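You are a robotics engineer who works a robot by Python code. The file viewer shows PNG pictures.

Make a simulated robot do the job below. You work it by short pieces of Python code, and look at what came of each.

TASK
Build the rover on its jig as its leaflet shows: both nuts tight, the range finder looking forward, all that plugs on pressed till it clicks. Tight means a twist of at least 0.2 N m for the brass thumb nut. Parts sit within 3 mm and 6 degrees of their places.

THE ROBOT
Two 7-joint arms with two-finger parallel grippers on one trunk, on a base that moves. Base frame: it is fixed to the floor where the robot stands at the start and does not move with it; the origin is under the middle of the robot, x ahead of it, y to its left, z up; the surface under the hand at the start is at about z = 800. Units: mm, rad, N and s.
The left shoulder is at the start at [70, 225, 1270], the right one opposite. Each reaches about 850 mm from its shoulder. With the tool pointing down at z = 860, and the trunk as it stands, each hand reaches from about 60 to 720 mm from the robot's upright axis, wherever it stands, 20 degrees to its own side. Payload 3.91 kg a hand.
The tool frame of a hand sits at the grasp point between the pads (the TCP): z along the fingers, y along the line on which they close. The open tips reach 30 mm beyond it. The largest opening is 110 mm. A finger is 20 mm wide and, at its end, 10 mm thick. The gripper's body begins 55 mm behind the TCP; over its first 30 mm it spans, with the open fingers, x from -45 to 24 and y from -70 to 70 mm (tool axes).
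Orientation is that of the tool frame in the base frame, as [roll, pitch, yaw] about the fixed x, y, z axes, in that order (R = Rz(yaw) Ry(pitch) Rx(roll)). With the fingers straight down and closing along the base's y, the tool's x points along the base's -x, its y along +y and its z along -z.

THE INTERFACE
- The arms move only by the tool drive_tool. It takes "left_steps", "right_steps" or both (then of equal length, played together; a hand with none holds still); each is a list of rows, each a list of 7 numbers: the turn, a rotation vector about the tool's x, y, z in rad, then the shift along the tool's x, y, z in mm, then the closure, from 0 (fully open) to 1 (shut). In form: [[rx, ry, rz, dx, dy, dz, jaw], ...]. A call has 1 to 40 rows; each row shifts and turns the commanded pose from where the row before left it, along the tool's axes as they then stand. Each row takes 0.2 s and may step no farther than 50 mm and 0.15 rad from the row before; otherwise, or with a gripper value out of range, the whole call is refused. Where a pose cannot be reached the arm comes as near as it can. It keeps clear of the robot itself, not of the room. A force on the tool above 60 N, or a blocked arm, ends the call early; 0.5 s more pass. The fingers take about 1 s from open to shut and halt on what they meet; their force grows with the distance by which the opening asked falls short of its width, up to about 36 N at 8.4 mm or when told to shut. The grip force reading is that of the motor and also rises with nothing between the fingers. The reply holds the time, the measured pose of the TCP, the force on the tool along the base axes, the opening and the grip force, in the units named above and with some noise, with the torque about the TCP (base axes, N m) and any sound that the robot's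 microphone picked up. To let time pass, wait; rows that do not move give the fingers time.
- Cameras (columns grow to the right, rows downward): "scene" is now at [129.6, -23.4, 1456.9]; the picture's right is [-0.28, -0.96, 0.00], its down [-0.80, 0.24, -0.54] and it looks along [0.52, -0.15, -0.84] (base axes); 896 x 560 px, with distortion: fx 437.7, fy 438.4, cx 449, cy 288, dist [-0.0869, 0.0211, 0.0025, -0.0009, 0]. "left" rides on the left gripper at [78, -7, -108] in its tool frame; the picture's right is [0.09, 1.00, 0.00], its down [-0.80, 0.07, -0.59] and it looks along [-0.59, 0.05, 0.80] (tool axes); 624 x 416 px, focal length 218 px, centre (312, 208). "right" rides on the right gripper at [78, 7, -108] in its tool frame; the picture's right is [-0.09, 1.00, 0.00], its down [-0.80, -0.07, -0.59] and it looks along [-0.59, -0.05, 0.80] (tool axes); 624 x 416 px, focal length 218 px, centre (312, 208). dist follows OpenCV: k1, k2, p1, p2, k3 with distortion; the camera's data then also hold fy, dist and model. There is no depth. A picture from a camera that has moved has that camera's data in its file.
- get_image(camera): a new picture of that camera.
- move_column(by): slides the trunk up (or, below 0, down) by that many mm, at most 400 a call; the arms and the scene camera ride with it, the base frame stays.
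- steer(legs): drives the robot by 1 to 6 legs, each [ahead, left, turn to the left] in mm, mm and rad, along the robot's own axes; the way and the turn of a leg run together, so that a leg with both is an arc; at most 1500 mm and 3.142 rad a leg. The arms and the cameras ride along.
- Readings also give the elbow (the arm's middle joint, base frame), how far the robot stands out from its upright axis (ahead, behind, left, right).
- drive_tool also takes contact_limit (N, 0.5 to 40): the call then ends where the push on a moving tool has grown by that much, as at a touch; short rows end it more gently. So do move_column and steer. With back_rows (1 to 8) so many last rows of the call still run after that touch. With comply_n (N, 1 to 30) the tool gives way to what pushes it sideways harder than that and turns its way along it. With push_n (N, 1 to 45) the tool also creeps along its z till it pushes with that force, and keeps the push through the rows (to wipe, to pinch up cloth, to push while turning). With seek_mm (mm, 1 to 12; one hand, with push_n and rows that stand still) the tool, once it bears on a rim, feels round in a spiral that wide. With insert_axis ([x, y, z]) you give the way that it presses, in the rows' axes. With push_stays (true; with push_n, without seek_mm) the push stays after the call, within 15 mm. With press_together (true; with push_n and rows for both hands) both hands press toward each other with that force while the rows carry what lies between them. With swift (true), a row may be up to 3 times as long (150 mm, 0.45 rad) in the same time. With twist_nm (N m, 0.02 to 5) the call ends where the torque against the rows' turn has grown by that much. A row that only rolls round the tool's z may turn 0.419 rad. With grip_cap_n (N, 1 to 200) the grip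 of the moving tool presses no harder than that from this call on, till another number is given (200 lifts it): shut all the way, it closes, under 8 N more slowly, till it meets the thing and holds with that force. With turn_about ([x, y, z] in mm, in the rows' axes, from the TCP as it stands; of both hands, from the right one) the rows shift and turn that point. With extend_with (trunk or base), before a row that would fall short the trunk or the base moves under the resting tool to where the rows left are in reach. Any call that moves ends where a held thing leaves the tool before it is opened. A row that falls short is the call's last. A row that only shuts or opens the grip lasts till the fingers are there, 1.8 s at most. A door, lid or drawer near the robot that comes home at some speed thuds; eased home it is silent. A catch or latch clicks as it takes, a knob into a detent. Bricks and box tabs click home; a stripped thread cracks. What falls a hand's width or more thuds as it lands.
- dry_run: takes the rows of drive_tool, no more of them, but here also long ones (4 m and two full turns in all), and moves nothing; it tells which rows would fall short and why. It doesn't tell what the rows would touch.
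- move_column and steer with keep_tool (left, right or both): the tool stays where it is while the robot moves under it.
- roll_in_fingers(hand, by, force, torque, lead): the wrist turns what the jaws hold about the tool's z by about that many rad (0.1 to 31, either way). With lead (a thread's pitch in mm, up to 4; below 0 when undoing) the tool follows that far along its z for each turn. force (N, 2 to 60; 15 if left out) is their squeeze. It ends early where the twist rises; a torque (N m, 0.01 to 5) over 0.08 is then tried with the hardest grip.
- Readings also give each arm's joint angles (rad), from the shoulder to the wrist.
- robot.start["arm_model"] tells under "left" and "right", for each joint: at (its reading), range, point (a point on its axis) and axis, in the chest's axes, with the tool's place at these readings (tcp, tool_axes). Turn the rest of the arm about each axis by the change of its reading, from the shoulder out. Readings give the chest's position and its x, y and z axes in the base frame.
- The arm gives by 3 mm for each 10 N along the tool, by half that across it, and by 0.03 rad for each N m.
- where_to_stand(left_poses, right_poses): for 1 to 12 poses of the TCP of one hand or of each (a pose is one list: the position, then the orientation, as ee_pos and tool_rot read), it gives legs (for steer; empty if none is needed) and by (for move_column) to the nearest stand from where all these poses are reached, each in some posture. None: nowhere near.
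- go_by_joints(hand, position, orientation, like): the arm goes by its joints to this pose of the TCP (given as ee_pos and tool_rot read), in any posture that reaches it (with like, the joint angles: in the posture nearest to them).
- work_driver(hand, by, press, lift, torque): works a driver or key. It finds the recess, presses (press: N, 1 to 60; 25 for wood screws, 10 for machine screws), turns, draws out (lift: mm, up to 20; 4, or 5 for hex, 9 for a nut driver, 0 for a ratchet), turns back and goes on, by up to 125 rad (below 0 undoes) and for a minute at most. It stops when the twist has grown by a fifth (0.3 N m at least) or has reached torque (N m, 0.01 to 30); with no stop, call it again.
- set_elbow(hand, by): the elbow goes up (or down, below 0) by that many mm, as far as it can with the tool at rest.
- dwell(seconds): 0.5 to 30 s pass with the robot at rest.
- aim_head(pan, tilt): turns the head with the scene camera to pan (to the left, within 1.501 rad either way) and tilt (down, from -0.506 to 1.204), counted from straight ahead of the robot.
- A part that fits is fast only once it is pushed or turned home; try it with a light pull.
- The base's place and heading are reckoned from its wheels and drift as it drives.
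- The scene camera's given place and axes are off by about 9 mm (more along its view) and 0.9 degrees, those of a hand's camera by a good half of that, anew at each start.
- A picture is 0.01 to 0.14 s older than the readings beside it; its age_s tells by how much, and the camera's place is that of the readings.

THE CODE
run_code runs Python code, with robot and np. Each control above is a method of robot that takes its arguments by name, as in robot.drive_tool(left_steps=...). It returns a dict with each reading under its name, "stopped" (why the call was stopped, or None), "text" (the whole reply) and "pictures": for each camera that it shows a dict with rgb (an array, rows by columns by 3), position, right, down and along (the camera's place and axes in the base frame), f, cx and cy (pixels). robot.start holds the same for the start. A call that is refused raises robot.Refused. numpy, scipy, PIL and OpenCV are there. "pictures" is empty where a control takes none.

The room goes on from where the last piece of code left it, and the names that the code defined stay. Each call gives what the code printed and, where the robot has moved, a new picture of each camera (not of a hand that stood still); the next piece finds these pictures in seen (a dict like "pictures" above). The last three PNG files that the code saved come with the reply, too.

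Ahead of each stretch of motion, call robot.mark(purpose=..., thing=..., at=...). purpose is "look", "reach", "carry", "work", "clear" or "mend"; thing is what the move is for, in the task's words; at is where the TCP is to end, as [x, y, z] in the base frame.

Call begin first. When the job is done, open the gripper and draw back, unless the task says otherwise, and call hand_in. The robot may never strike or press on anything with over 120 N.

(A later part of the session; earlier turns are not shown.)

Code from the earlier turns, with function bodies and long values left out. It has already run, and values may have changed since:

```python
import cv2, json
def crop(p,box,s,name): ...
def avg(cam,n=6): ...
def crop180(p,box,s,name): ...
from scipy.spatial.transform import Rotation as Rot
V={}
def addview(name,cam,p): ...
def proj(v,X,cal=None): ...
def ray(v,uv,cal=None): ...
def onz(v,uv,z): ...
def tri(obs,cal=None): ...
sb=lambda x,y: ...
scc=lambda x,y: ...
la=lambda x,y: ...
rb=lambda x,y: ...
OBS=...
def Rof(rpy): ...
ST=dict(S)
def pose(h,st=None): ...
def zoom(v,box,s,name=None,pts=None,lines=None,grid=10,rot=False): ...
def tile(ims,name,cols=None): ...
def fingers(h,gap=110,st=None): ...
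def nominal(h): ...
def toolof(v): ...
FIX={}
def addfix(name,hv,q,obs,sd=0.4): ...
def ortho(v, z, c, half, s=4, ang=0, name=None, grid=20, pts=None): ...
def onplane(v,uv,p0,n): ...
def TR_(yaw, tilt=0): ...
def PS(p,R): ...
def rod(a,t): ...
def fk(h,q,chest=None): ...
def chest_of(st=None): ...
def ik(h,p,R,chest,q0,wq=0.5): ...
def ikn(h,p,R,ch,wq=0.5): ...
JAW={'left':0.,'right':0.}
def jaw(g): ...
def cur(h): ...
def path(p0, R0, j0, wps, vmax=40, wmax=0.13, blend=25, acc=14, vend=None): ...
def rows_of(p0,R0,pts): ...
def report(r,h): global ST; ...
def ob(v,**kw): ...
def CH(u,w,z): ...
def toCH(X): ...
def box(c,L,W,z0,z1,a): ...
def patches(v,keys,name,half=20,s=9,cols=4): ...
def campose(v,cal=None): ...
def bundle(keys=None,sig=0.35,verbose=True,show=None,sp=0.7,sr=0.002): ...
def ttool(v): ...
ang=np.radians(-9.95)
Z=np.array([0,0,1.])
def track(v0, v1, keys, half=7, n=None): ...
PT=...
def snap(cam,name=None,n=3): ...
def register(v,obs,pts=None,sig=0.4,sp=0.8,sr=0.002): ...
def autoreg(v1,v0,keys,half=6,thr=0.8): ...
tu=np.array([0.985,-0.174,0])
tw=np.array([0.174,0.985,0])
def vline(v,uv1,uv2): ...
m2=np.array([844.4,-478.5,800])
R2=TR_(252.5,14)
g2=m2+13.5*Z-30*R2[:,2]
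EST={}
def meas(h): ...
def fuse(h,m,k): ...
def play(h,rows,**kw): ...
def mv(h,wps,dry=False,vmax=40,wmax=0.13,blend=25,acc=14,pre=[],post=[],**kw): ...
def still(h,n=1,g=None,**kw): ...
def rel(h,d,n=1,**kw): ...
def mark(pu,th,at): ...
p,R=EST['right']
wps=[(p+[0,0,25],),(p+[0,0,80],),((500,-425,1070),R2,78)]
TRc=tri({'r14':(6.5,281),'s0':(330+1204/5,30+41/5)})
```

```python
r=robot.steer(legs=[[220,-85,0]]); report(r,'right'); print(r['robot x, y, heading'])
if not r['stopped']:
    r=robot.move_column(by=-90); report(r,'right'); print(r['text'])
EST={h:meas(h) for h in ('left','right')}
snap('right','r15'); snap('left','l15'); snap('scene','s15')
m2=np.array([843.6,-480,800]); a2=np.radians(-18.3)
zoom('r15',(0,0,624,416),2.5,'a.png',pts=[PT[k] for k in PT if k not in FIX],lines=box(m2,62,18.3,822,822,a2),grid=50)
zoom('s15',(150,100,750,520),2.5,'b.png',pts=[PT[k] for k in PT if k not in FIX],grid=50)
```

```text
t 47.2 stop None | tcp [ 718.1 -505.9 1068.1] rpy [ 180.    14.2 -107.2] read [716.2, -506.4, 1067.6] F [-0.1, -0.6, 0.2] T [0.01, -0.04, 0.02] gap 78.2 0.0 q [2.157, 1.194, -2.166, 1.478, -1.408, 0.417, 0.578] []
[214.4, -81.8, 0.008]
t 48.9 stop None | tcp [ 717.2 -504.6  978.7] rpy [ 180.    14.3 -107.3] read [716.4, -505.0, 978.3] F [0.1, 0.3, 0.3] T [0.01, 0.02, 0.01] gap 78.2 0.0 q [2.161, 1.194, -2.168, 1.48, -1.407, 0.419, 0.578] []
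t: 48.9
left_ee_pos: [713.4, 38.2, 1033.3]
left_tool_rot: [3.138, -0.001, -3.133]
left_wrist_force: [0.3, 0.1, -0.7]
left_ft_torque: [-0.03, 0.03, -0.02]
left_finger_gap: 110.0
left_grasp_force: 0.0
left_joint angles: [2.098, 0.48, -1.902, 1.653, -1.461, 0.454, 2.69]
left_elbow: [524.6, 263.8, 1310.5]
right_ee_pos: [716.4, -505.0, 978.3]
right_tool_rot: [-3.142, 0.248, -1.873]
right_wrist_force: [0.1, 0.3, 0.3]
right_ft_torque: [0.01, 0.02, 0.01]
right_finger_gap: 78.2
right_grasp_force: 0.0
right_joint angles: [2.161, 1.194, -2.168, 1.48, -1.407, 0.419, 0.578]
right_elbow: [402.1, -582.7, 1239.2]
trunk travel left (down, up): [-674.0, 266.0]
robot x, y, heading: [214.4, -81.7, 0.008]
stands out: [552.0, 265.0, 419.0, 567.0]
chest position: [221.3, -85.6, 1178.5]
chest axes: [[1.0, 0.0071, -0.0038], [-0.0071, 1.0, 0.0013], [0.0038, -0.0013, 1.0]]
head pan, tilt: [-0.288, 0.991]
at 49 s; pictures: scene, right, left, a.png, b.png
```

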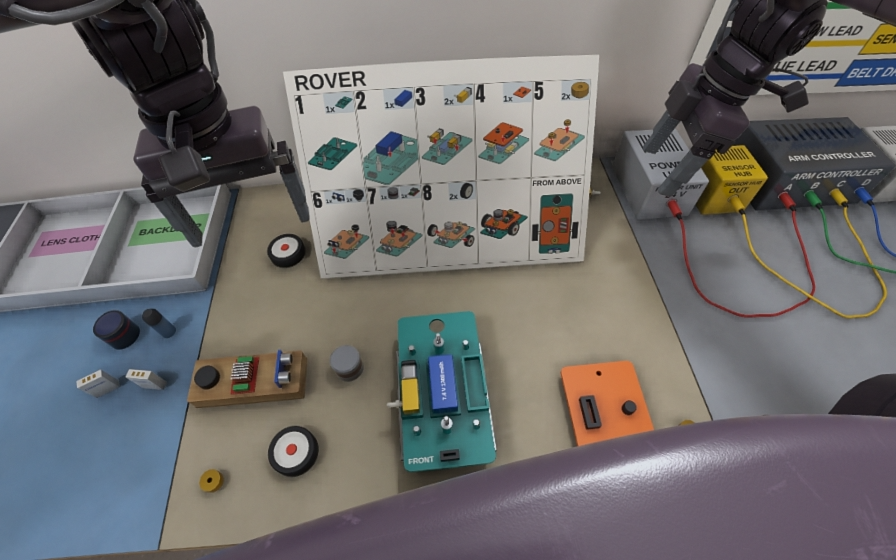

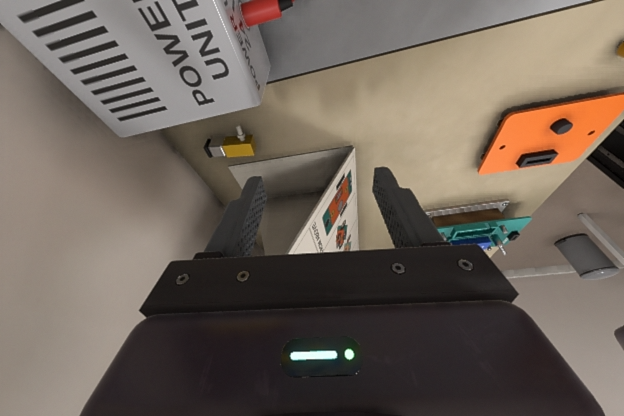

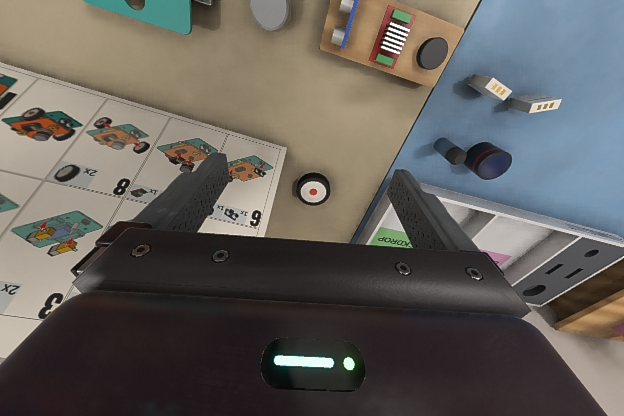

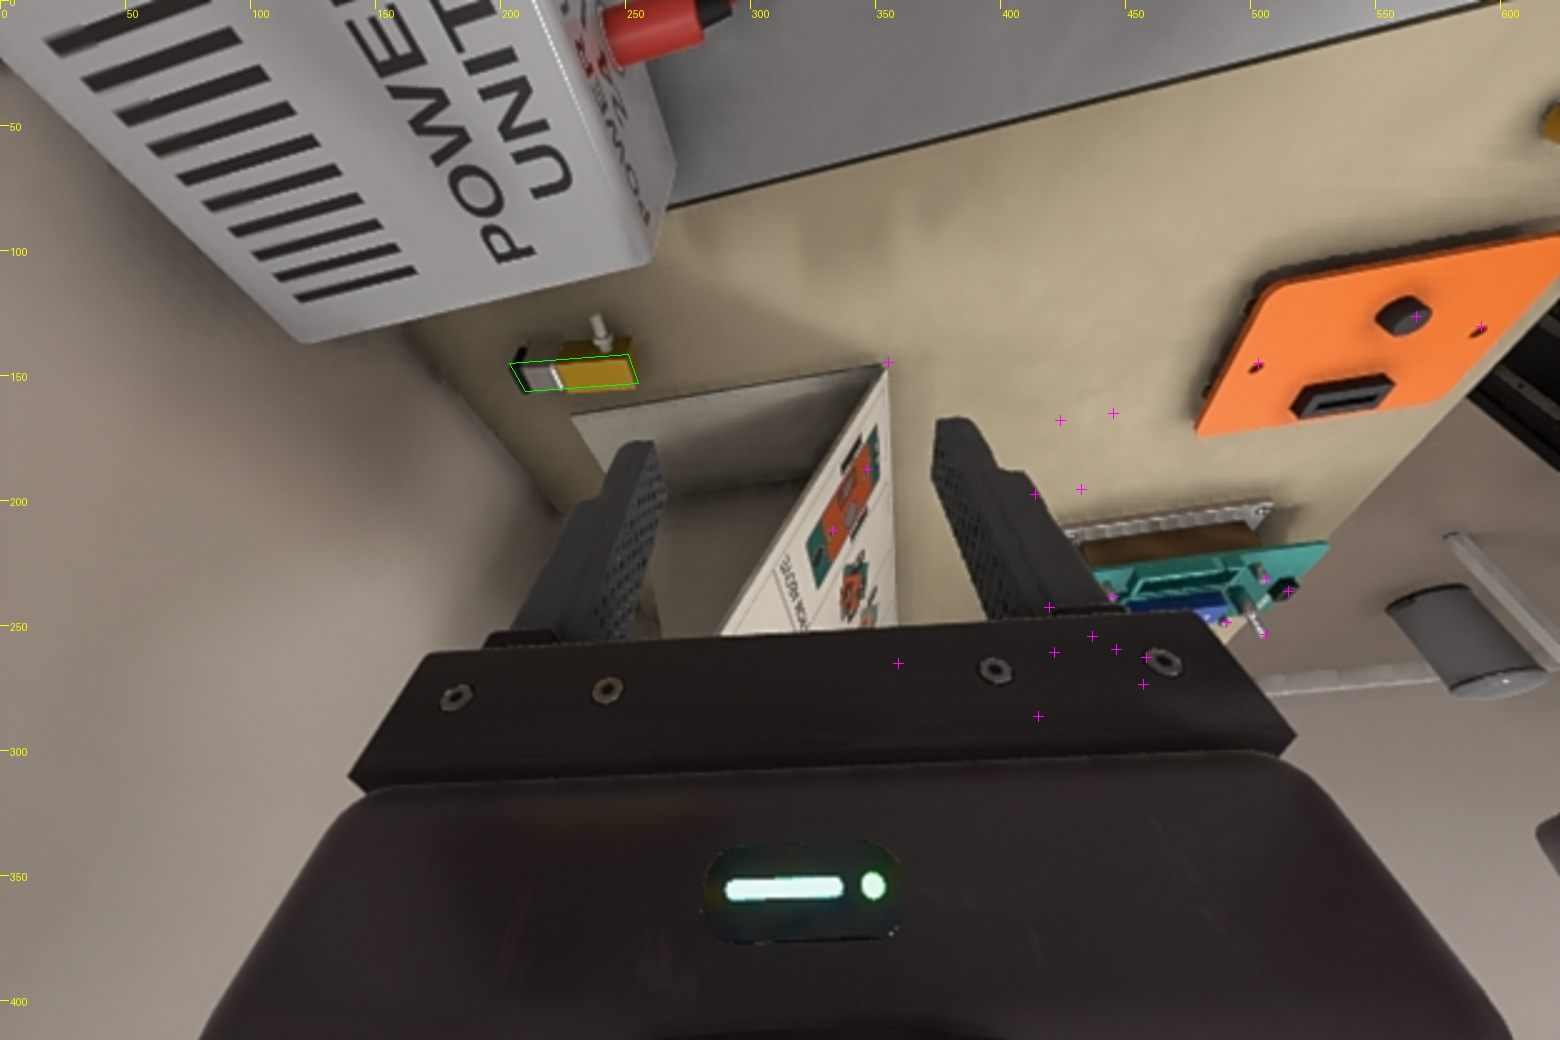

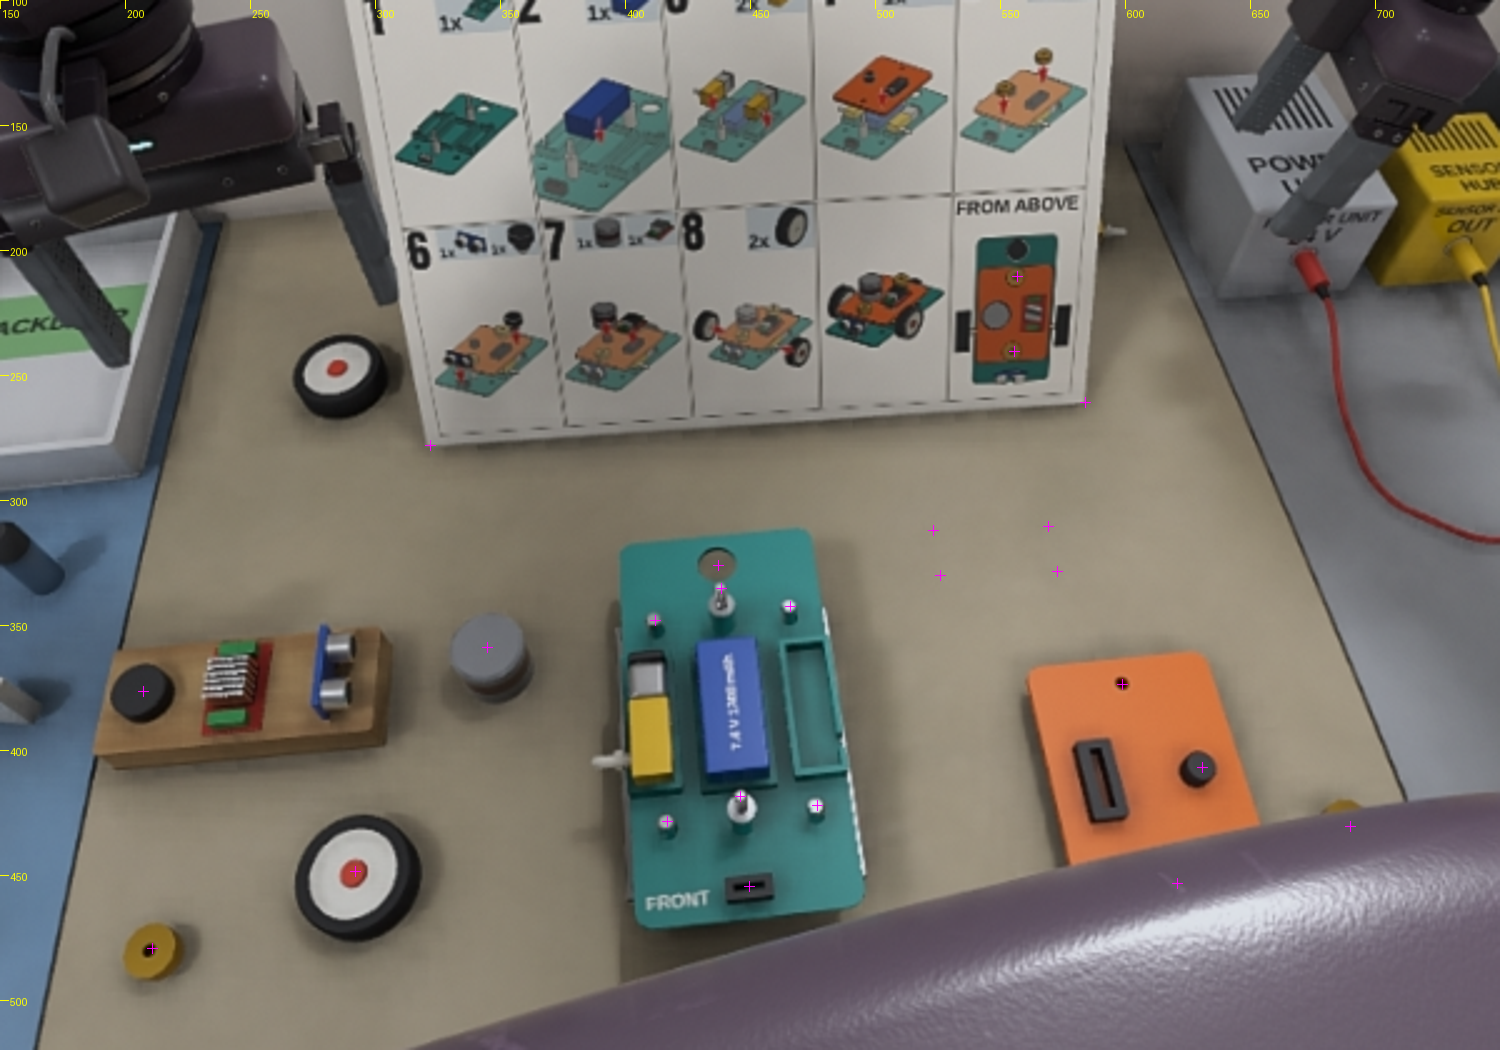

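```python
print(tri({'r15':(259,105),'s0':(615,139.5)}),tri({'r15':(122,136),'s0':(596,100.5)}))
R2=TR_(251.7,14); g2=m2+[0.7,1.0,0]+14*Z-30*R2[:,2]
wps=[((805,-503,925),R2),(g2-32*R2[:,2],)]
if mv('right',wps+[(g2,)],dry=True):
    mv('right',wps,vmax=22,acc=8)
    snap('right','r16')
    tile([zoom('r16',(230,110,400,230),6,lines=box(m2,62,18.3,800,822,a2)),ortho('r16',822,m2,(50,35),7,a2,grid=10)],'a.png')
    print(ST['right_elbow'],ST['stands out'])
```

```text
[ 752.28 -538.04  879.93] [ 882.73 -562.04  883.28]
8 every row is in reach
t 51.3 stop None | tcp [ 842.  -494.2  873.3] rpy [ 179.9   13.9 -108.2] read [841.0, -495.2, 871.8] F [0.7, -0.5, 0.7] T [0.05, -0.01, 0.01] gap 78.2 0.0 q [1.7, 0.691, -2.183, 0.773, -1.121, 0.656, 0.518] ["right joints allow a turn about the tool's z of: [2.793, -3.84]"]
[528.4, -484.6, 1199.3] [677.0, 265.0, 419.0, 539.0]
at 51 s; pictures: scene, right
```

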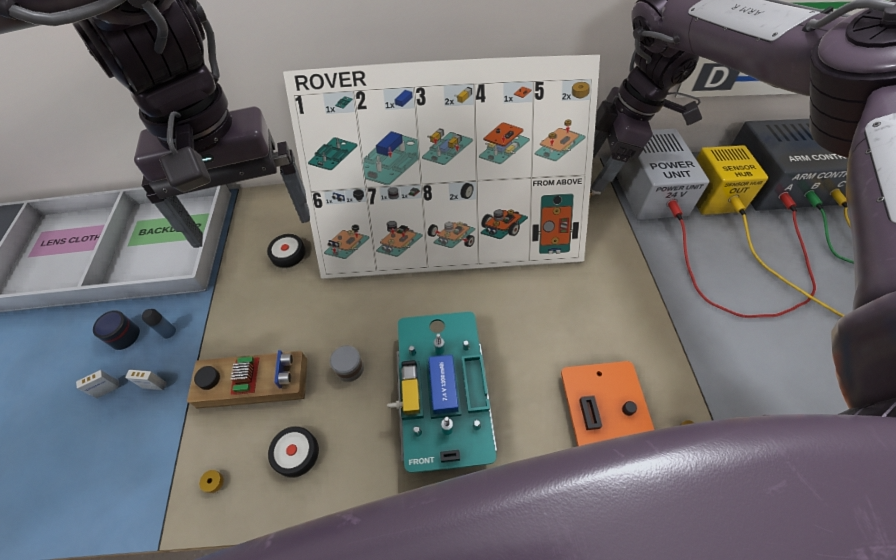

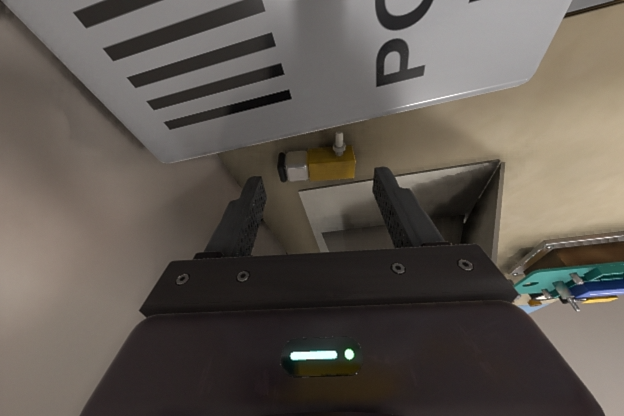

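```python
tile([zoom('r16',(230,110,400,230),6,lines=box(m2,62,18.3,800,822,a2)),ortho('r16',822,m2,(50,35),7,a2,grid=10)],'d.png')
print(ttool('r16')[0],EST['right'][0],campose(V['r16'])[1])
```

```text
[ 841.48 -494.7   873.04] [ 840.25 -493.75  873.77] [ 806.03 -593.41  955.83]
at 51 s; pictures: none, as the robot has not moved
```

View /workdir/runs/start0/d.png

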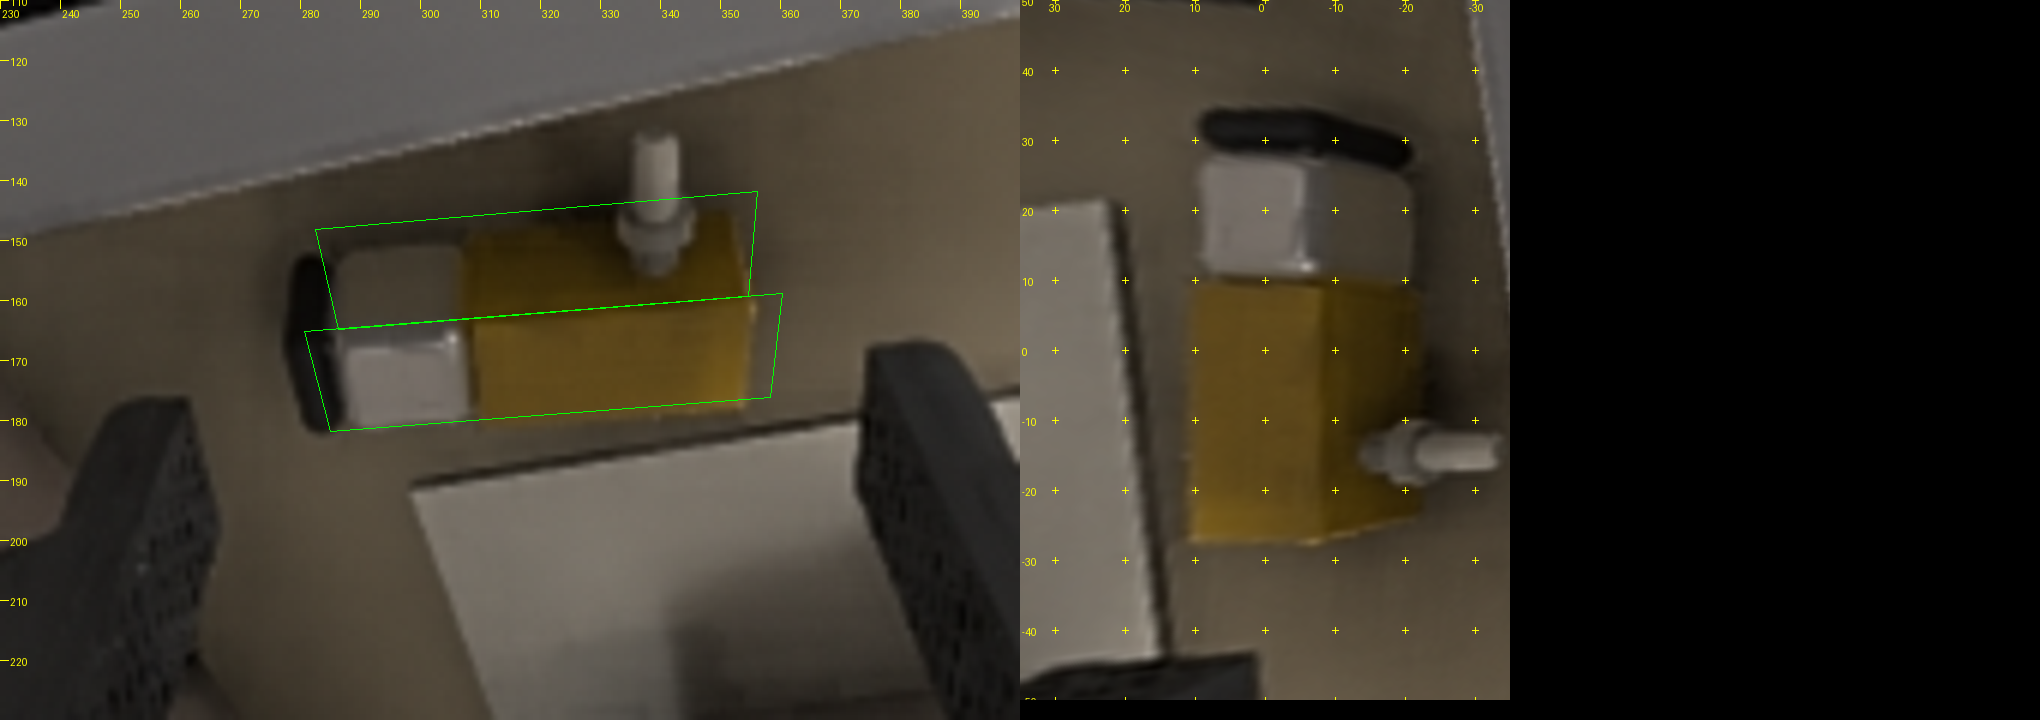

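```python
EST['right']=ttool('r16')
m2=np.array([847.3,-479.9,800]); a2=np.radians(-19.4); R2=TR_(250.6,14); g2=m2+14.2*Z-30*R2[:,2]
mark('reach','second motor',g2)
r=mv('right',[(g2-10*R2[:,2],R2),(g2,)],vmax=8,acc=6,blend=8,contact_limit=6)
if not r['stopped']:
    still('right',1,0)
snap('right','r17'); pg,Rg=ttool('r17'); print(pg)
tile([zoom('r17',(240,120,400,230),6,lines=box(m2,62,18.3,822,822,a2)),ortho('r17',822,m2,(50,35),6.5,a2,grid=10)],'a.png',1)
```

```text
t 53.7 stop None | tcp [ 843.7 -486.6  844.8] rpy [ 179.9   14.  -109.2] read [843.7, -486.7, 842.7] F [-0.8, -0.1, 0.3] T [0.0, -0.01, 0.0] gap 78.2 0.1 q [1.627, 0.668, -2.154, 0.744, -1.07, 0.637, 0.555] ["right joints allow a turn about the tool's z of: [3.142, -3.84]"]
t 54.9 stop None | tcp [ 844.5 -486.2  845.6] rpy [-179.8   14.1 -109.4] read [844.1, -487.1, 844.6] F [-0.5, 0.2, 0.6] T [-0.02, -0.03, -0.03] gap 62.8 35.7 q [1.628, 0.681, -2.143, 0.757, -1.068, 0.623, 0.559] ["right joints allow a turn about the tool's z of: [3.142, -3.84]"]
[ 844.31 -486.67  845.62]
at 55 s; pictures: scene, right, a.png
```

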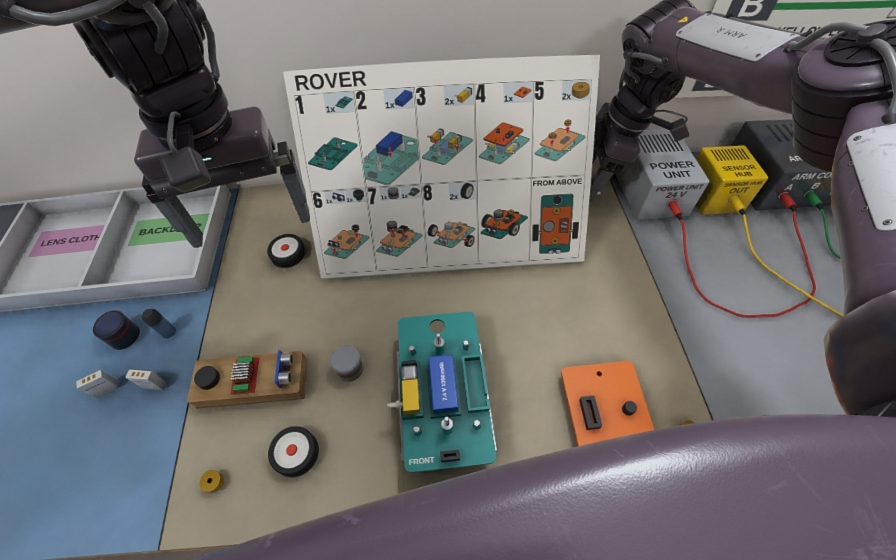

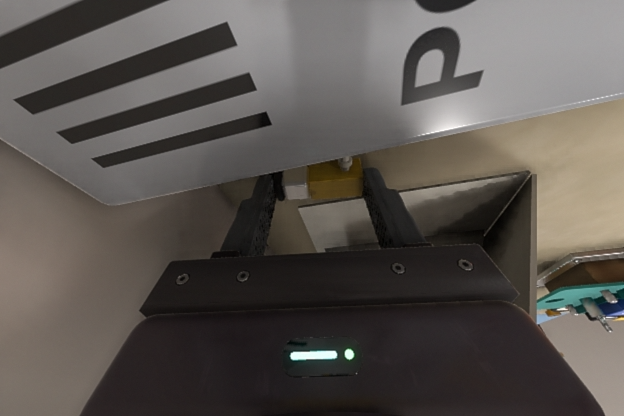

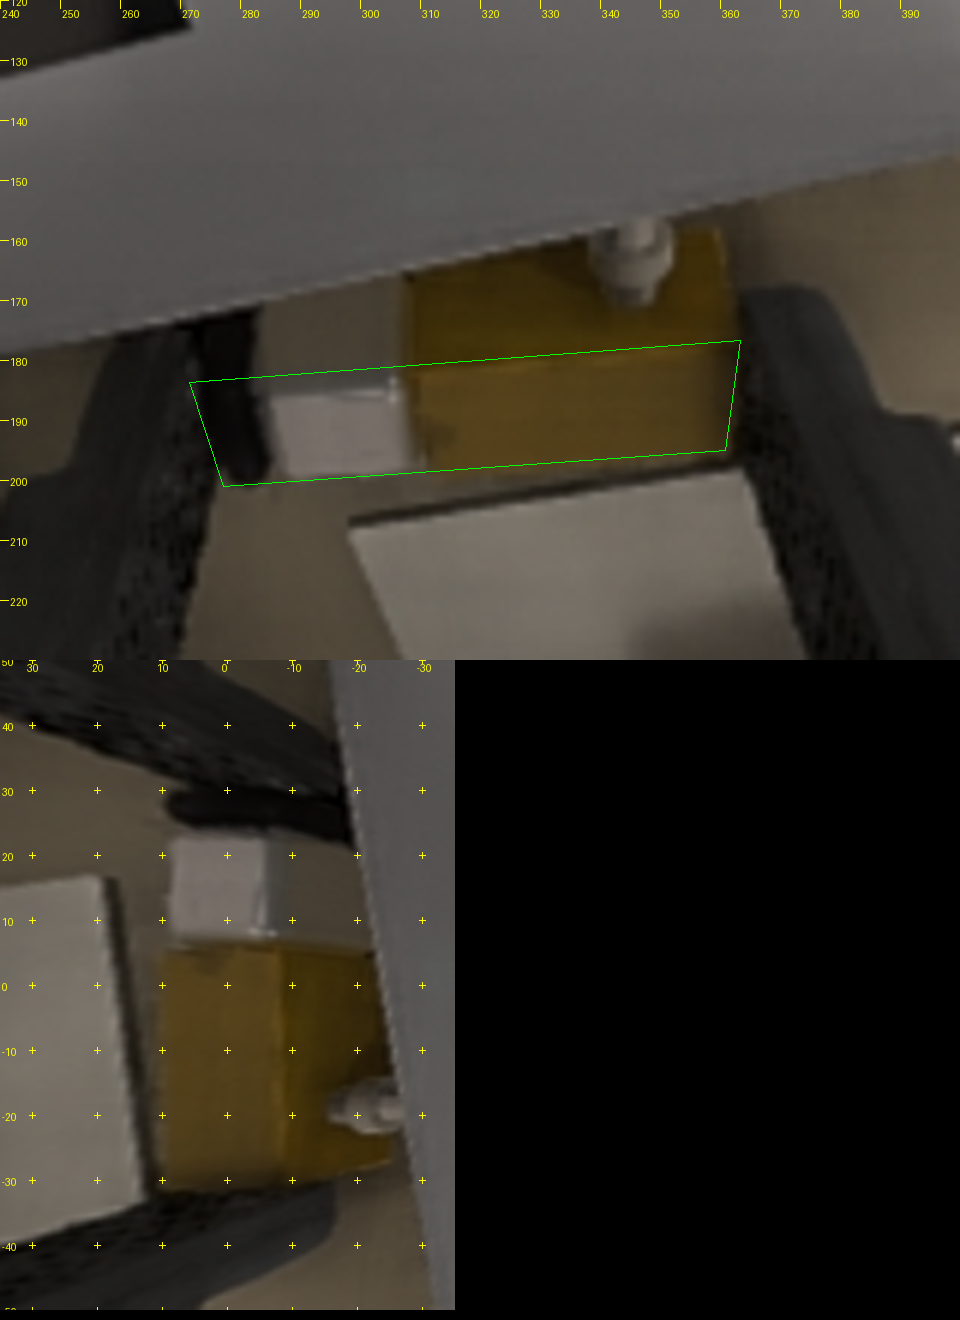

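```python
tile([zoom('l15',(290,165,340,215),10),zoom('s15',(260,225,310,275),10),zoom('s0',(305,165,355,215),10)],'a.png')
wh2=tri({'l15':(313,192),'s15':(285,247.3),'s0':(331.3,188.5)}); print(wh2)
tests={'right':[('m2P',CH(0,-47,886),TR_(260,14)),('deck',(455,-329,838),TR_(169)),('deckP',CH(0,0,890),TR_(350)),('nut',(404,-420,832),TR_(300)),('nutF',CH(-52,0,902),TR_(260)),('nutB',CH(52,0,902),TR_(260)),('w1',(515,60,828),TR_(230,22)),('w1P',CH(-20,-85,860),TR_(260,68)),('lidar',(616,-18,840),TR_(260))],
'left':[('w2',wh2+[-8,0,8],TR_(170,25)),('nutL',(510,169,832),TR_(120)),('nutF',CH(-52,0,902),TR_(80)),('nutB',CH(52,0,902),TR_(80)),('cast',(638,165,857),TR_(120)),('castP',CH(88,0,875),TR_(170)),('rfP',CH(-84,0,890),TR_(170)),('drvP',CH(0,-26,915),TR_(170)),('w2P',CH(-20,85,860),TR_(80,65))]}
for off in [(100,-85,-90),(130,-85,-90),(160,-85,-90)]:
    print(off); ch=(np.array([7,-2,1268.5])+off,np.eye(3))
    for h in tests:
        for nm,p,R in tests[h]:
            q,e=ikn(h,p,R,ch); q2,e2=ikn(h,np.array(p)+[0,0,60],R,ch)
            print('  ',h,nm,round(e,1),q,'| up',round(e2,1),q2)
```

```text
[842.93  51.02 821.2 ]
(100, -85, -90)
   right m2P 0.0 [ 1.66  0.75 -1.8   1.99 -1.15  0.03  1.41] | up 0.0 [ 1.94  0.73 -1.93  2.05 -1.1   0.22  1.52]
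   right deck 0.0 [ 1.7   1.09 -2.02  2.19 -1.26 -0.14  2.83] | up 0.0 [ 2.03  1.08 -2.16  2.28 -1.3   0.05  2.91]
   right deckP 0.0 [ 1.9   0.31 -2.04  1.81 -1.14  0.22  0.08] | up 0.0 [ 2.1   0.3  -2.07  1.86 -1.11  0.39  0.13]
   right nut 0.0 [ 1.37  1.53 -1.71  2.27 -1.31 -0.22  0.19] | up 4.6 [ 2.44  1.53 -2.57  2.35 -1.47 -0.06  0.27]
   right nutF 0.0 [ 1.94  0.31 -2.01  1.99 -1.14  0.2   1.82] | up 0.0 [ 2.17  0.31 -2.03  2.04 -1.09  0.39  1.86]
   right nutB 0.0 [ 1.87  0.3  -2.02  1.62 -1.2   0.27  1.48] | up 0.0 [ 2.07  0.28 -2.09  1.66 -1.16  0.45  1.53]
   right w1 0.0 [ 1.26  0.05 -1.59  1.57 -1.18 -0.52  2.07] | up 0.0 [ 1.54  0.03 -1.68  1.66 -1.17 -0.3   2.28]
   right w1P 0.0 [ 0.08  1.1  -0.5   1.96 -0.72  0.43  0.58] | up 0.0 [ 0.    1.09 -0.25  2.08 -0.85  0.4   0.7 ]
   right lidar 0.0 [ 1.6  -0.14 -1.94  1.04 -1.27  0.22  1.37] | up 0.0 [ 1.81 -0.13 -2.02  1.15 -1.22  0.41  1.48]
   left w2 0.0 [ 1.34  0.2  -1.44  0.59 -0.98 -0.25  1.66] | up 0.0 [ 1.47  0.24 -1.54  0.7  -1.08 -0.18  1.8 ]
   left nutL 0.0 [ 1.74  0.99 -2.08  1.99 -1.21 -0.06  1.48] | up 0.0 [ 2.    0.99 -2.18  2.07 -1.25  0.09  1.54]
   left nutF 0.0 [ 1.9   0.08 -1.95  1.81 -1.16  0.25  1.54] | up 0.0 [ 2.12  0.08 -1.96  1.85 -1.1   0.44  1.59]
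   left nutB 0.0 [ 1.86 -0.06 -2.03  1.35 -1.17  0.39  1.25] | up 0.0 [ 2.03 -0.06 -2.04  1.39 -1.16  0.54  1.28]
   left cast 0.0 [ 1.78  0.68 -2.11  1.48 -1.19  0.2   1.32] | up 0.0 [ 1.97  0.67 -2.19  1.54 -1.22  0.32  1.35]
   left castP 0.0 [ 1.71 -0.13 -1.98  1.08 -1.26  0.32  2.63] | up 0.0 [ 1.89 -0.13 -2.03  1.15 -1.24  0.49  2.69]
   left rfP 0.0 [ 2.23 -0.09 -2.24  1.97 -0.67  0.36 -2.89] | up 0.0 [ 2.41 -0.05 -2.2   2.01 -0.64  0.52 -2.85]
   left drvP 0.0 [ 2.25 -0.23 -2.33  1.65 -0.59  0.6  -2.97] | up 0.0 [ 2.42 -0.21 -2.32  1.68 -0.53  0.74 -2.93]
   left w2P 0.0 [ 0.78  0.83 -1.09  1.67 -0.94  0.5   0.51] | up 0.0 [ 0.79  0.86 -0.94  1.78 -1.03  0.49  0.62]
(130, -85, -90)
   right m2P 0.0 [ 1.66  0.78 -1.81  2.1  -1.14 -0.01  1.48] | up 0.0 [ 1.93  0.78 -1.89  2.16 -1.13  0.18  1.58]
   right deck 0.0 [ 1.7   1.15 -2.04  2.29 -1.27 -0.19  2.87] | up 0.0 [ 2.05  1.14 -2.17  2.39 -1.32  0.02  2.95]
   right deckP 0.0 [ 1.9   0.33 -2.02  1.92 -1.15  0.18  0.16] | up 0.0 [ 2.12  0.33 -2.05  1.97 -1.1   0.37  0.21]
   right nut 0.0 [ 0.4   1.64 -0.81  2.36 -1.24 -0.23  0.19] | up 0.0 [ 0.24  1.81 -0.46  2.47 -1.26 -0.01  0.29]
   right nutF 0.0 [ 1.93  0.33 -1.98  2.09 -1.16  0.17  1.9 ] | up 0.0 [ 2.18  0.33 -2.    2.14 -1.08  0.38  1.95]
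   right nutB 0.0 [ 1.89  0.33 -2.02  1.75 -1.18  0.25  1.57] | up 0.0 [ 2.12  0.31 -2.1   1.8  -1.12  0.44  1.63]
   right w1 0.0 [ 1.31  0.03 -1.67  1.66 -1.17 -0.51  2.2 ] | up 0.0 [ 1.64 -0.   -1.77  1.76 -1.11 -0.26  2.43]
   right w1P 0.0 [-0.03  1.21 -0.5   2.05 -0.59  0.43  0.61] | up 0.0 [-0.2   1.12 -0.1   2.18 -0.81  0.4   0.7 ]
   right lidar 0.0 [ 1.64 -0.09 -1.95  1.22 -1.23  0.2   1.5 ] | up 0.0 [ 1.87 -0.1  -2.05  1.33 -1.14  0.42  1.62]
   left w2 0.0 [ 1.29  0.34 -1.39  0.87 -1.02 -0.37  1.75] | up 0.0 [ 1.39  0.37 -1.4   0.95 -1.14 -0.34  1.84]
   left nutL 0.0 [ 1.74  1.06 -2.08  2.1  -1.22 -0.1   1.52] | up 0.0 [ 2.03  1.06 -2.19  2.18 -1.27  0.06  1.59]
   left nutF 0.0 [ 1.98  0.05 -1.99  1.92 -1.06  0.26  1.67] | up 0.0 [ 2.16  0.08 -1.95  1.95 -1.05  0.43  1.7 ]
   left nutB 0.0 [ 1.86 -0.02 -1.98  1.48 -1.19  0.33  1.32] | up 0.0 [ 2.03 -0.01 -1.98  1.52 -1.18  0.48  1.36]
   left cast 0.0 [ 1.8   0.76 -2.11  1.62 -1.19  0.15  1.37] | up 0.0 [ 2.    0.74 -2.19  1.68 -1.23  0.28  1.41]
   left castP 0.0 [ 2.13 -0.33 -2.55  1.43 -0.42  0.67 -3.  ] | up 0.0 [ 2.27 -0.28 -2.5   1.47 -0.44  0.76 -3.  ]
   left rfP 0.0 [ 2.2  -0.07 -2.17  2.04 -0.74  0.31 -2.83] | up 0.0 [ 2.38 -0.02 -2.11  2.09 -0.71  0.47 -2.8 ]
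   left drvP 0.0 [ 2.26 -0.2  -2.27  1.74 -0.63  0.55 -2.93] | up 0.0 [ 2.44 -0.17 -2.25  1.77 -0.57  0.69 -2.89]
   left w2P 0.0 [ 0.64  0.86 -0.97  1.78 -0.97  0.44  0.5 ] | up 0.0 [ 0.74  0.93 -0.95  1.91 -0.96  0.47  0.67]
(160, -85, -90)
   right m2P 0.0 [ 1.69  0.81 -1.84  2.21 -1.13 -0.04  1.55] | up 0.0 [ 1.97  0.8  -1.92  2.27 -1.1   0.16  1.66]
   right deck 0.0 [ 1.67  1.21 -2.04  2.39 -1.29 -0.24  2.9 ] | up 0.0 [ 2.06  1.21 -2.18  2.49 -1.35 -0.01  2.99]
   right deckP 0.0 [ 1.89  0.35 -1.99  2.03 -1.17  0.14  0.24] | up 0.0 [ 2.14  0.34 -2.04  2.08 -1.09  0.35  0.3 ]
   right nut 0.0 [ 0.57  1.73 -1.05  2.45 -1.15 -0.26  0.17] | up 6.9 [ 1.39  1.76 -1.54  2.51 -1.47 -0.08  0.23]
   right nutF 0.0 [ 2.    0.3  -2.01  2.19 -1.09  0.16  2.02] | up 0.0 [ 2.19  0.33 -1.96  2.23 -1.08  0.36  2.05]
   right nutB 0.0 [ 1.93  0.35 -2.03  1.87 -1.15  0.23  1.67] | up 0.0 [ 2.13  0.34 -2.06  1.91 -1.13  0.41  1.7 ]
   right w1 0.0 [ 1.34  0.01 -1.72  1.74 -1.18 -0.53  2.32] | up 0.0 [ 1.65 -0.03 -1.78  1.84 -1.13 -0.29  2.53]
   right w1P 0.0 [ 0.09  1.39 -0.78  2.14 -0.34  0.45  0.67] | up 0.0 [ 0.07  1.55 -0.67  2.29 -0.27  0.46  0.84]
   right lidar 0.0 [ 1.67 -0.06 -1.96  1.37 -1.2   0.18  1.61] | up 0.0 [ 1.84 -0.05 -1.96  1.44 -1.2   0.32  1.67]
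   left w2 0.0 [ 1.21  0.43 -1.3   1.08 -1.07 -0.48  1.8 ] | up 0.0 [ 1.39  0.46 -1.42  1.15 -1.16 -0.36  1.96]
   left nutL 0.0 [ 1.73  1.13 -2.08  2.2  -1.24 -0.15  1.55] | up 0.0 [ 2.04  1.13 -2.2   2.29 -1.3   0.02  1.63]
   left nutF 0.0 [ 2.    0.04 -1.97  2.   -1.05  0.24  1.76] | up 0.0 [ 2.18  0.08 -1.91  2.04 -1.03  0.42  1.8 ]
   left nutB 0.0 [ 1.87  0.01 -1.95  1.6  -1.19  0.29  1.41] | up 0.0 [ 2.06  0.01 -1.96  1.64 -1.16  0.46  1.46]
   left cast 0.0 [ 1.82  0.83 -2.11  1.76 -1.2   0.1   1.42] | up 0.0 [ 2.04  0.82 -2.19  1.82 -1.23  0.24  1.46]
   left castP 0.0 [ 2.15 -0.28 -2.47  1.54 -0.5   0.59 -3.  ] | up 0.0 [ 2.29 -0.23 -2.41  1.58 -0.53  0.69 -3.  ]
   left rfP 0.0 [ 2.16 -0.06 -2.09  2.11 -0.81  0.25 -2.78] | up 0.0 [ 2.35  0.01 -2.02  2.16 -0.79  0.43 -2.74]
   left drvP 0.0 [ 2.26 -0.18 -2.2   1.83 -0.68  0.49 -2.88] | up 0.0 [ 2.44 -0.14 -2.18  1.86 -0.62  0.65 -2.84]
   left w2P 0.0 [ 0.62  0.95 -1.03  1.9  -0.86  0.43  0.55] | up 0.0 [ 0.66  0.99 -0.92  2.02 -0.92  0.43  0.69]
at 55 s; pictures: a.png
```

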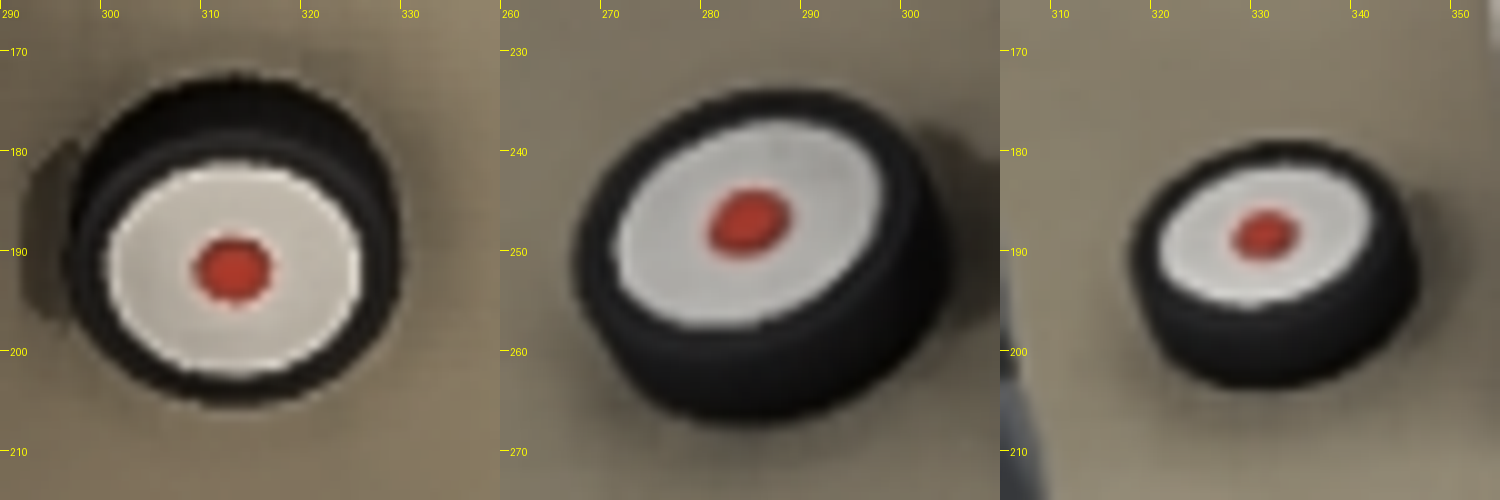

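```python
pg,Rg=EST['right']; print(pg)
Rp=TR_(260.05,14); hgt=844.5-800
tgt=CH(0,-39.6-8.0,842.2+hgt)
mark('carry','second motor',tgt)
mv('right',[(pg-50*R2[:,2],),((775,-484,935),TR_(255,14))],vmax=30,acc=10,blend=30)
r=robot.steer(legs=[[-90,0,0]]); report(r,'right'); print(r['robot x, y, heading'])
EST={h:meas(h) for h in ('left','right')}
wps=[((610,-420,945),),((tgt[0],tgt[1]-5,940),Rp),(tgt+[0,0,16],)]
if ST['right_finger_gap']>55 and mv('right',wps,blend=35,dry=True):
    mv('right',wps,blend=35)
    snap('right','r18'); snap('scene','s18'); snap('left','l18')
    patches('r18',['pinFR','pinBR','studF','studB','sock','rearhole'],'a.png',cols=3)
    zoom('r18',(200,110,430,260),6,'b.png',lines=box(CH(0,-39.6,0),70.7,26,852.3,852.3,ang))
```

```text
[ 844.42 -486.69  844.33]
t 57.3 stop None | tcp [ 774.6 -482.8  934.1] rpy [-179.9   14.2 -105.4] read [774.2, -483.9, 934.7] F [0.8, -0.7, -0.6] T [-0.02, 0.03, 0.01] gap 62.8 36.1 q [1.951, 0.988, -2.14, 1.269, -1.253, 0.476, 0.572] ["right joints allow a turn about the tool's z of: [2.443, -3.665]"]
t 59.0 stop None | tcp [ 686.7 -483.   934.5] rpy [-179.9   14.1 -105.3] read [686.6, -483.2, 934.0] F [-0.3, 0.8, 0.0] T [0.05, 0.0, 0.02] gap 62.8 36.2 q [1.951, 0.984, -2.14, 1.265, -1.253, 0.478, 0.572] []
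[129.1, -87.0, 0.007]
13 every row is in reach
t 62.8 stop None | tcp [ 527.5 -179.6  900. ] rpy [-179.7   13.8 -100. ] read [527.0, -180.0, 900.4] F [-0.8, 0.5, -0.3] T [0.0, 0.01, -0.04] gap 62.8 35.6 q [1.833, 0.782, -1.941, 2.154, -1.075, 0.056, 1.539] ["right joints allow a turn about the tool's z of: [1.396, -4.712]"]
pinFR (360, 150); pinBR (230, 160); studF (360, 210); studB (240, 210); sock (390, 170); rearhole (210, 180);
at 63 s; pictures: scene, right, left, a.png, b.png
```

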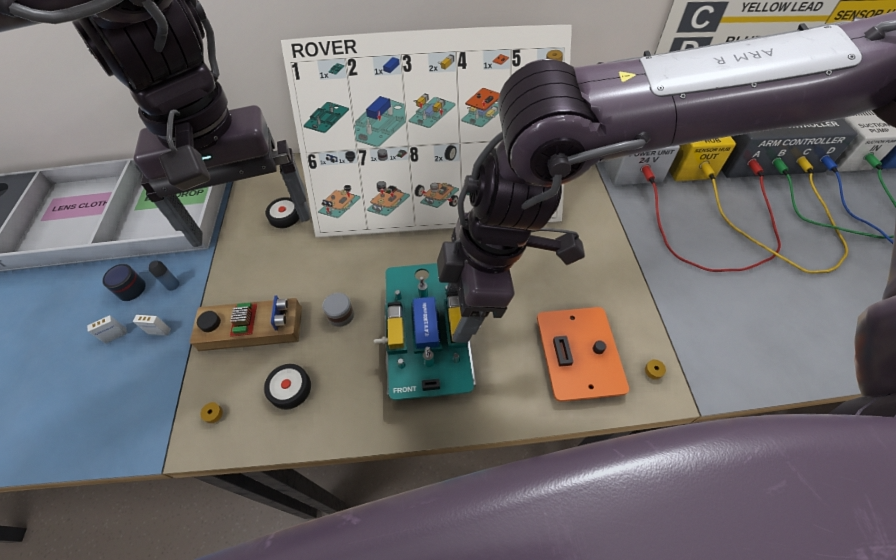

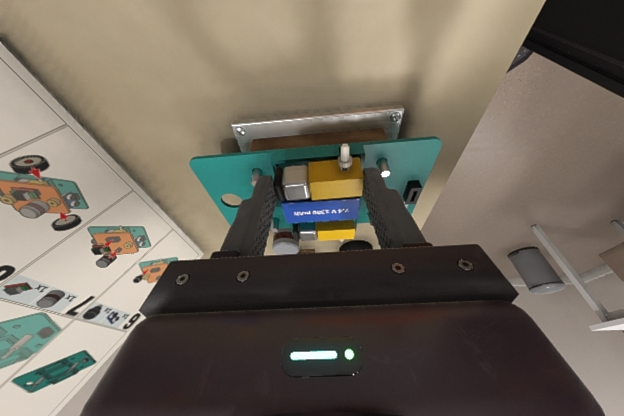

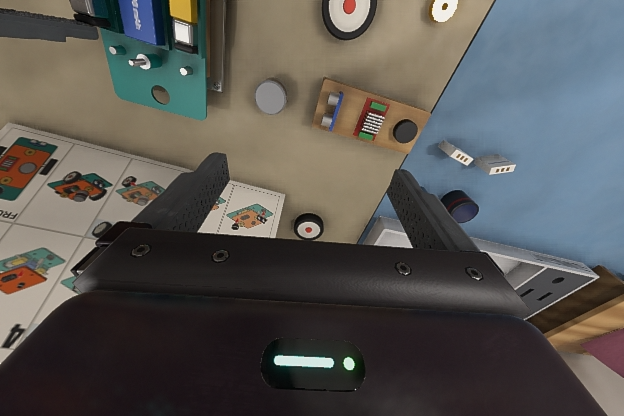

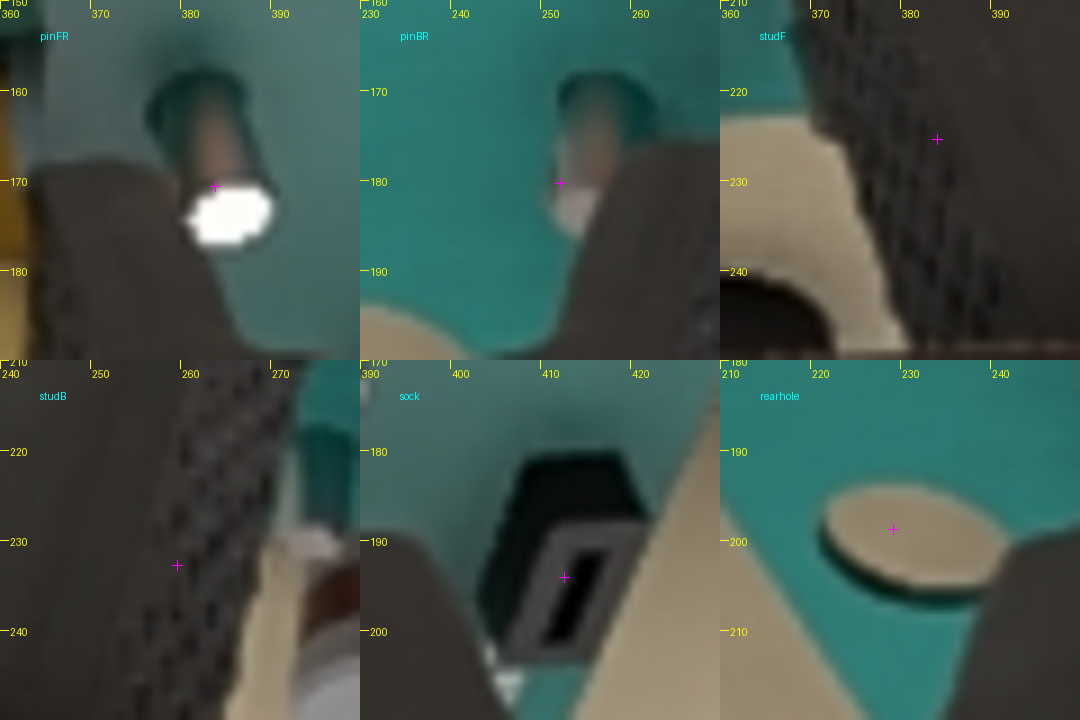

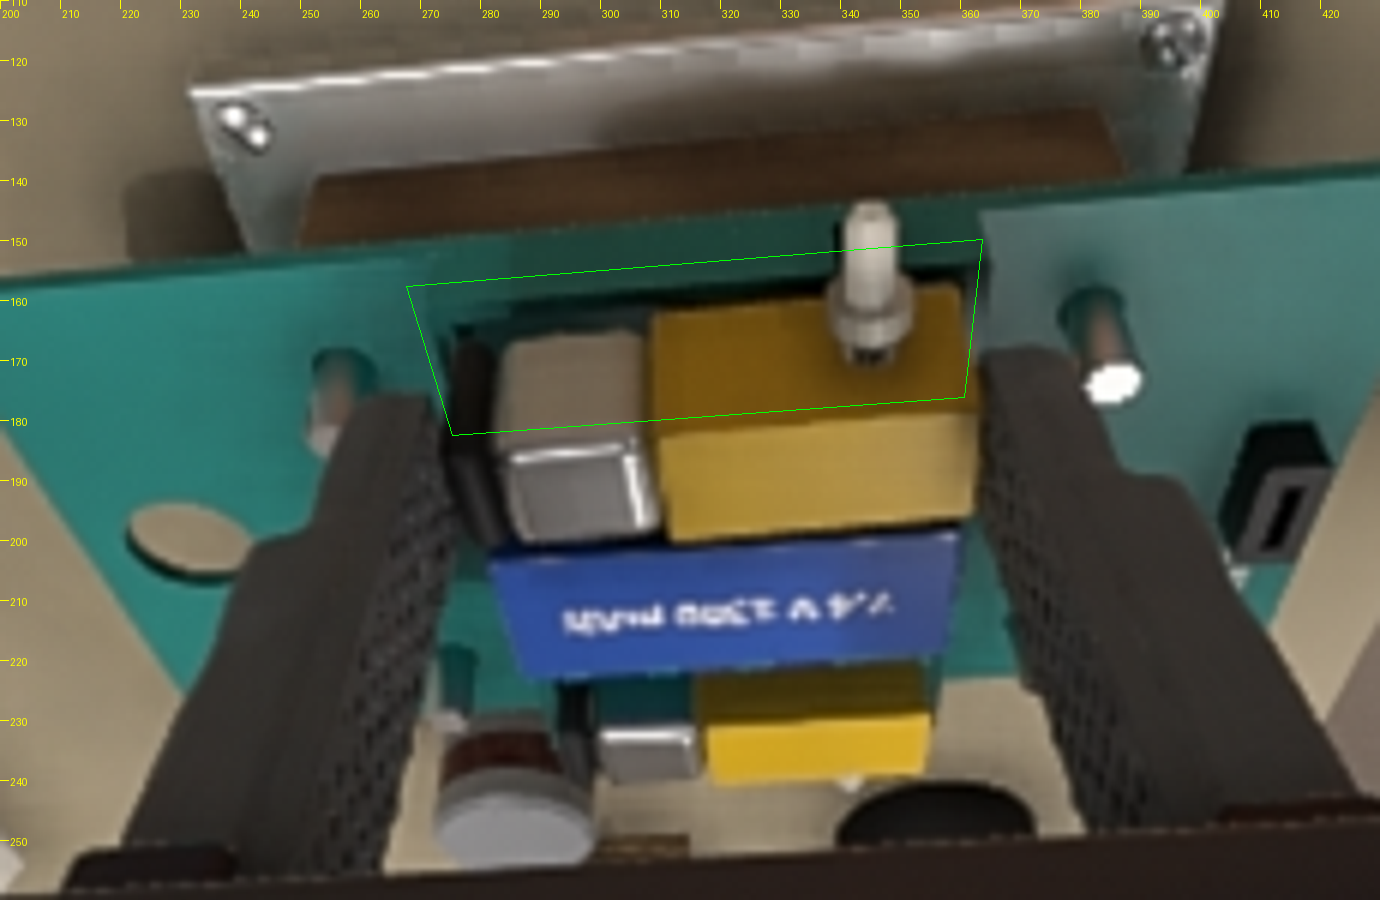

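```python
V['s14']['e']=V['s0']['e'].copy()
def track(v0,v1,keys,half=7,rng=5):
    out={}
    for k in keys:
        X=PT[k]; s=4
        X0=onz(v0,OBS[k][v0],X[2]) if v0 in OBS.get(k,{}) else X
        a=np.array(ortho(v0,X[2],X0,(half,half),s,0,grid=0)).astype(np.float32)
        b=np.array(ortho(v1,X[2],X,(half+rng,half+rng),s,0,grid=0)).astype(np.float32)
        m=cv2.matchTemplate(b,a,cv2.TM_CCOEFF_NORMED); _,mx,_,(j,i)=cv2.minMaxLoc(m)
        out[k]=(np.array([-(i-rng*s)/s,-(j-rng*s)/s,0]),round(mx,2))
    return out
print(track('s0','s18',['nutL','nutR','wh1','dh_near','dh_far','sock','pinFL','pinBL'],8))
print(track('l0','l18',['rearhole','pinBL','pinBR','nutL'],8))
print(track('l0','l18',['rearhole','lidar','caster'],20))
o=dict(pinFR=(385.5,173.8),pinBR=(255.4,183.5),sock=(413.9,196.4),rearhole=(231.8,200.7),pinBL=(274.8,230.3))
for k,uv in o.items(): print(k,onz('r18',uv,PT[k][2])-PT[k])
print(ttool('r18')[0],EST['right'][0])
```

```text
{'nutL': (array([-1.,  2.,  0.]), 0.99), 'nutR': (array([1.  , 0.75, 0.  ]), 0.98), 'wh1': (array([-0.75,  1.25,  0.  ]), 0.98), 'dh_near': (array([0.75, 0.5 , 0.  ]), 0.99), 'dh_far': (array([0.75, 0.75, 0.  ]), 0.98), 'sock': (array([1. , 0.5, 0. ]), 0.95), 'pinFL': (array([-0.5,  1.5,  0. ]), 0.95), 'pinBL': (array([-0.25,  2.25,  0.  ]), 0.95)}
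{'rearhole': (array([-1.75,  0.75,  0.  ]), 0.56), 'pinBL': (array([-1.5,  1.5,  0. ]), 0.92), 'pinBR': (array([-2.25,  2.  ,  0.  ]), 0.9), 'nutL': (array([-1.75,  1.75,  0.  ]), 0.26)}
{'rearhole': (array([-2. ,  1.5,  0. ]), 0.69), 'lidar': (array([-4.  ,  2.25,  0.  ]), 0.9), 'caster': (array([-1.25,  0.25,  0.  ]), 0.84)}
pinFR [-1.15  3.56  0.  ]
pinBR [-0.79  3.83  0.  ]
sock [-1.31  3.55  0.  ]
rearhole [-0.88  3.17  0.  ]
pinBL [-0.99  4.22  0.  ]
[ 527.27 -179.79  900.72] [ 527.91 -179.75  902.01]
at 63 s; pictures: none, as the robot has not moved
```

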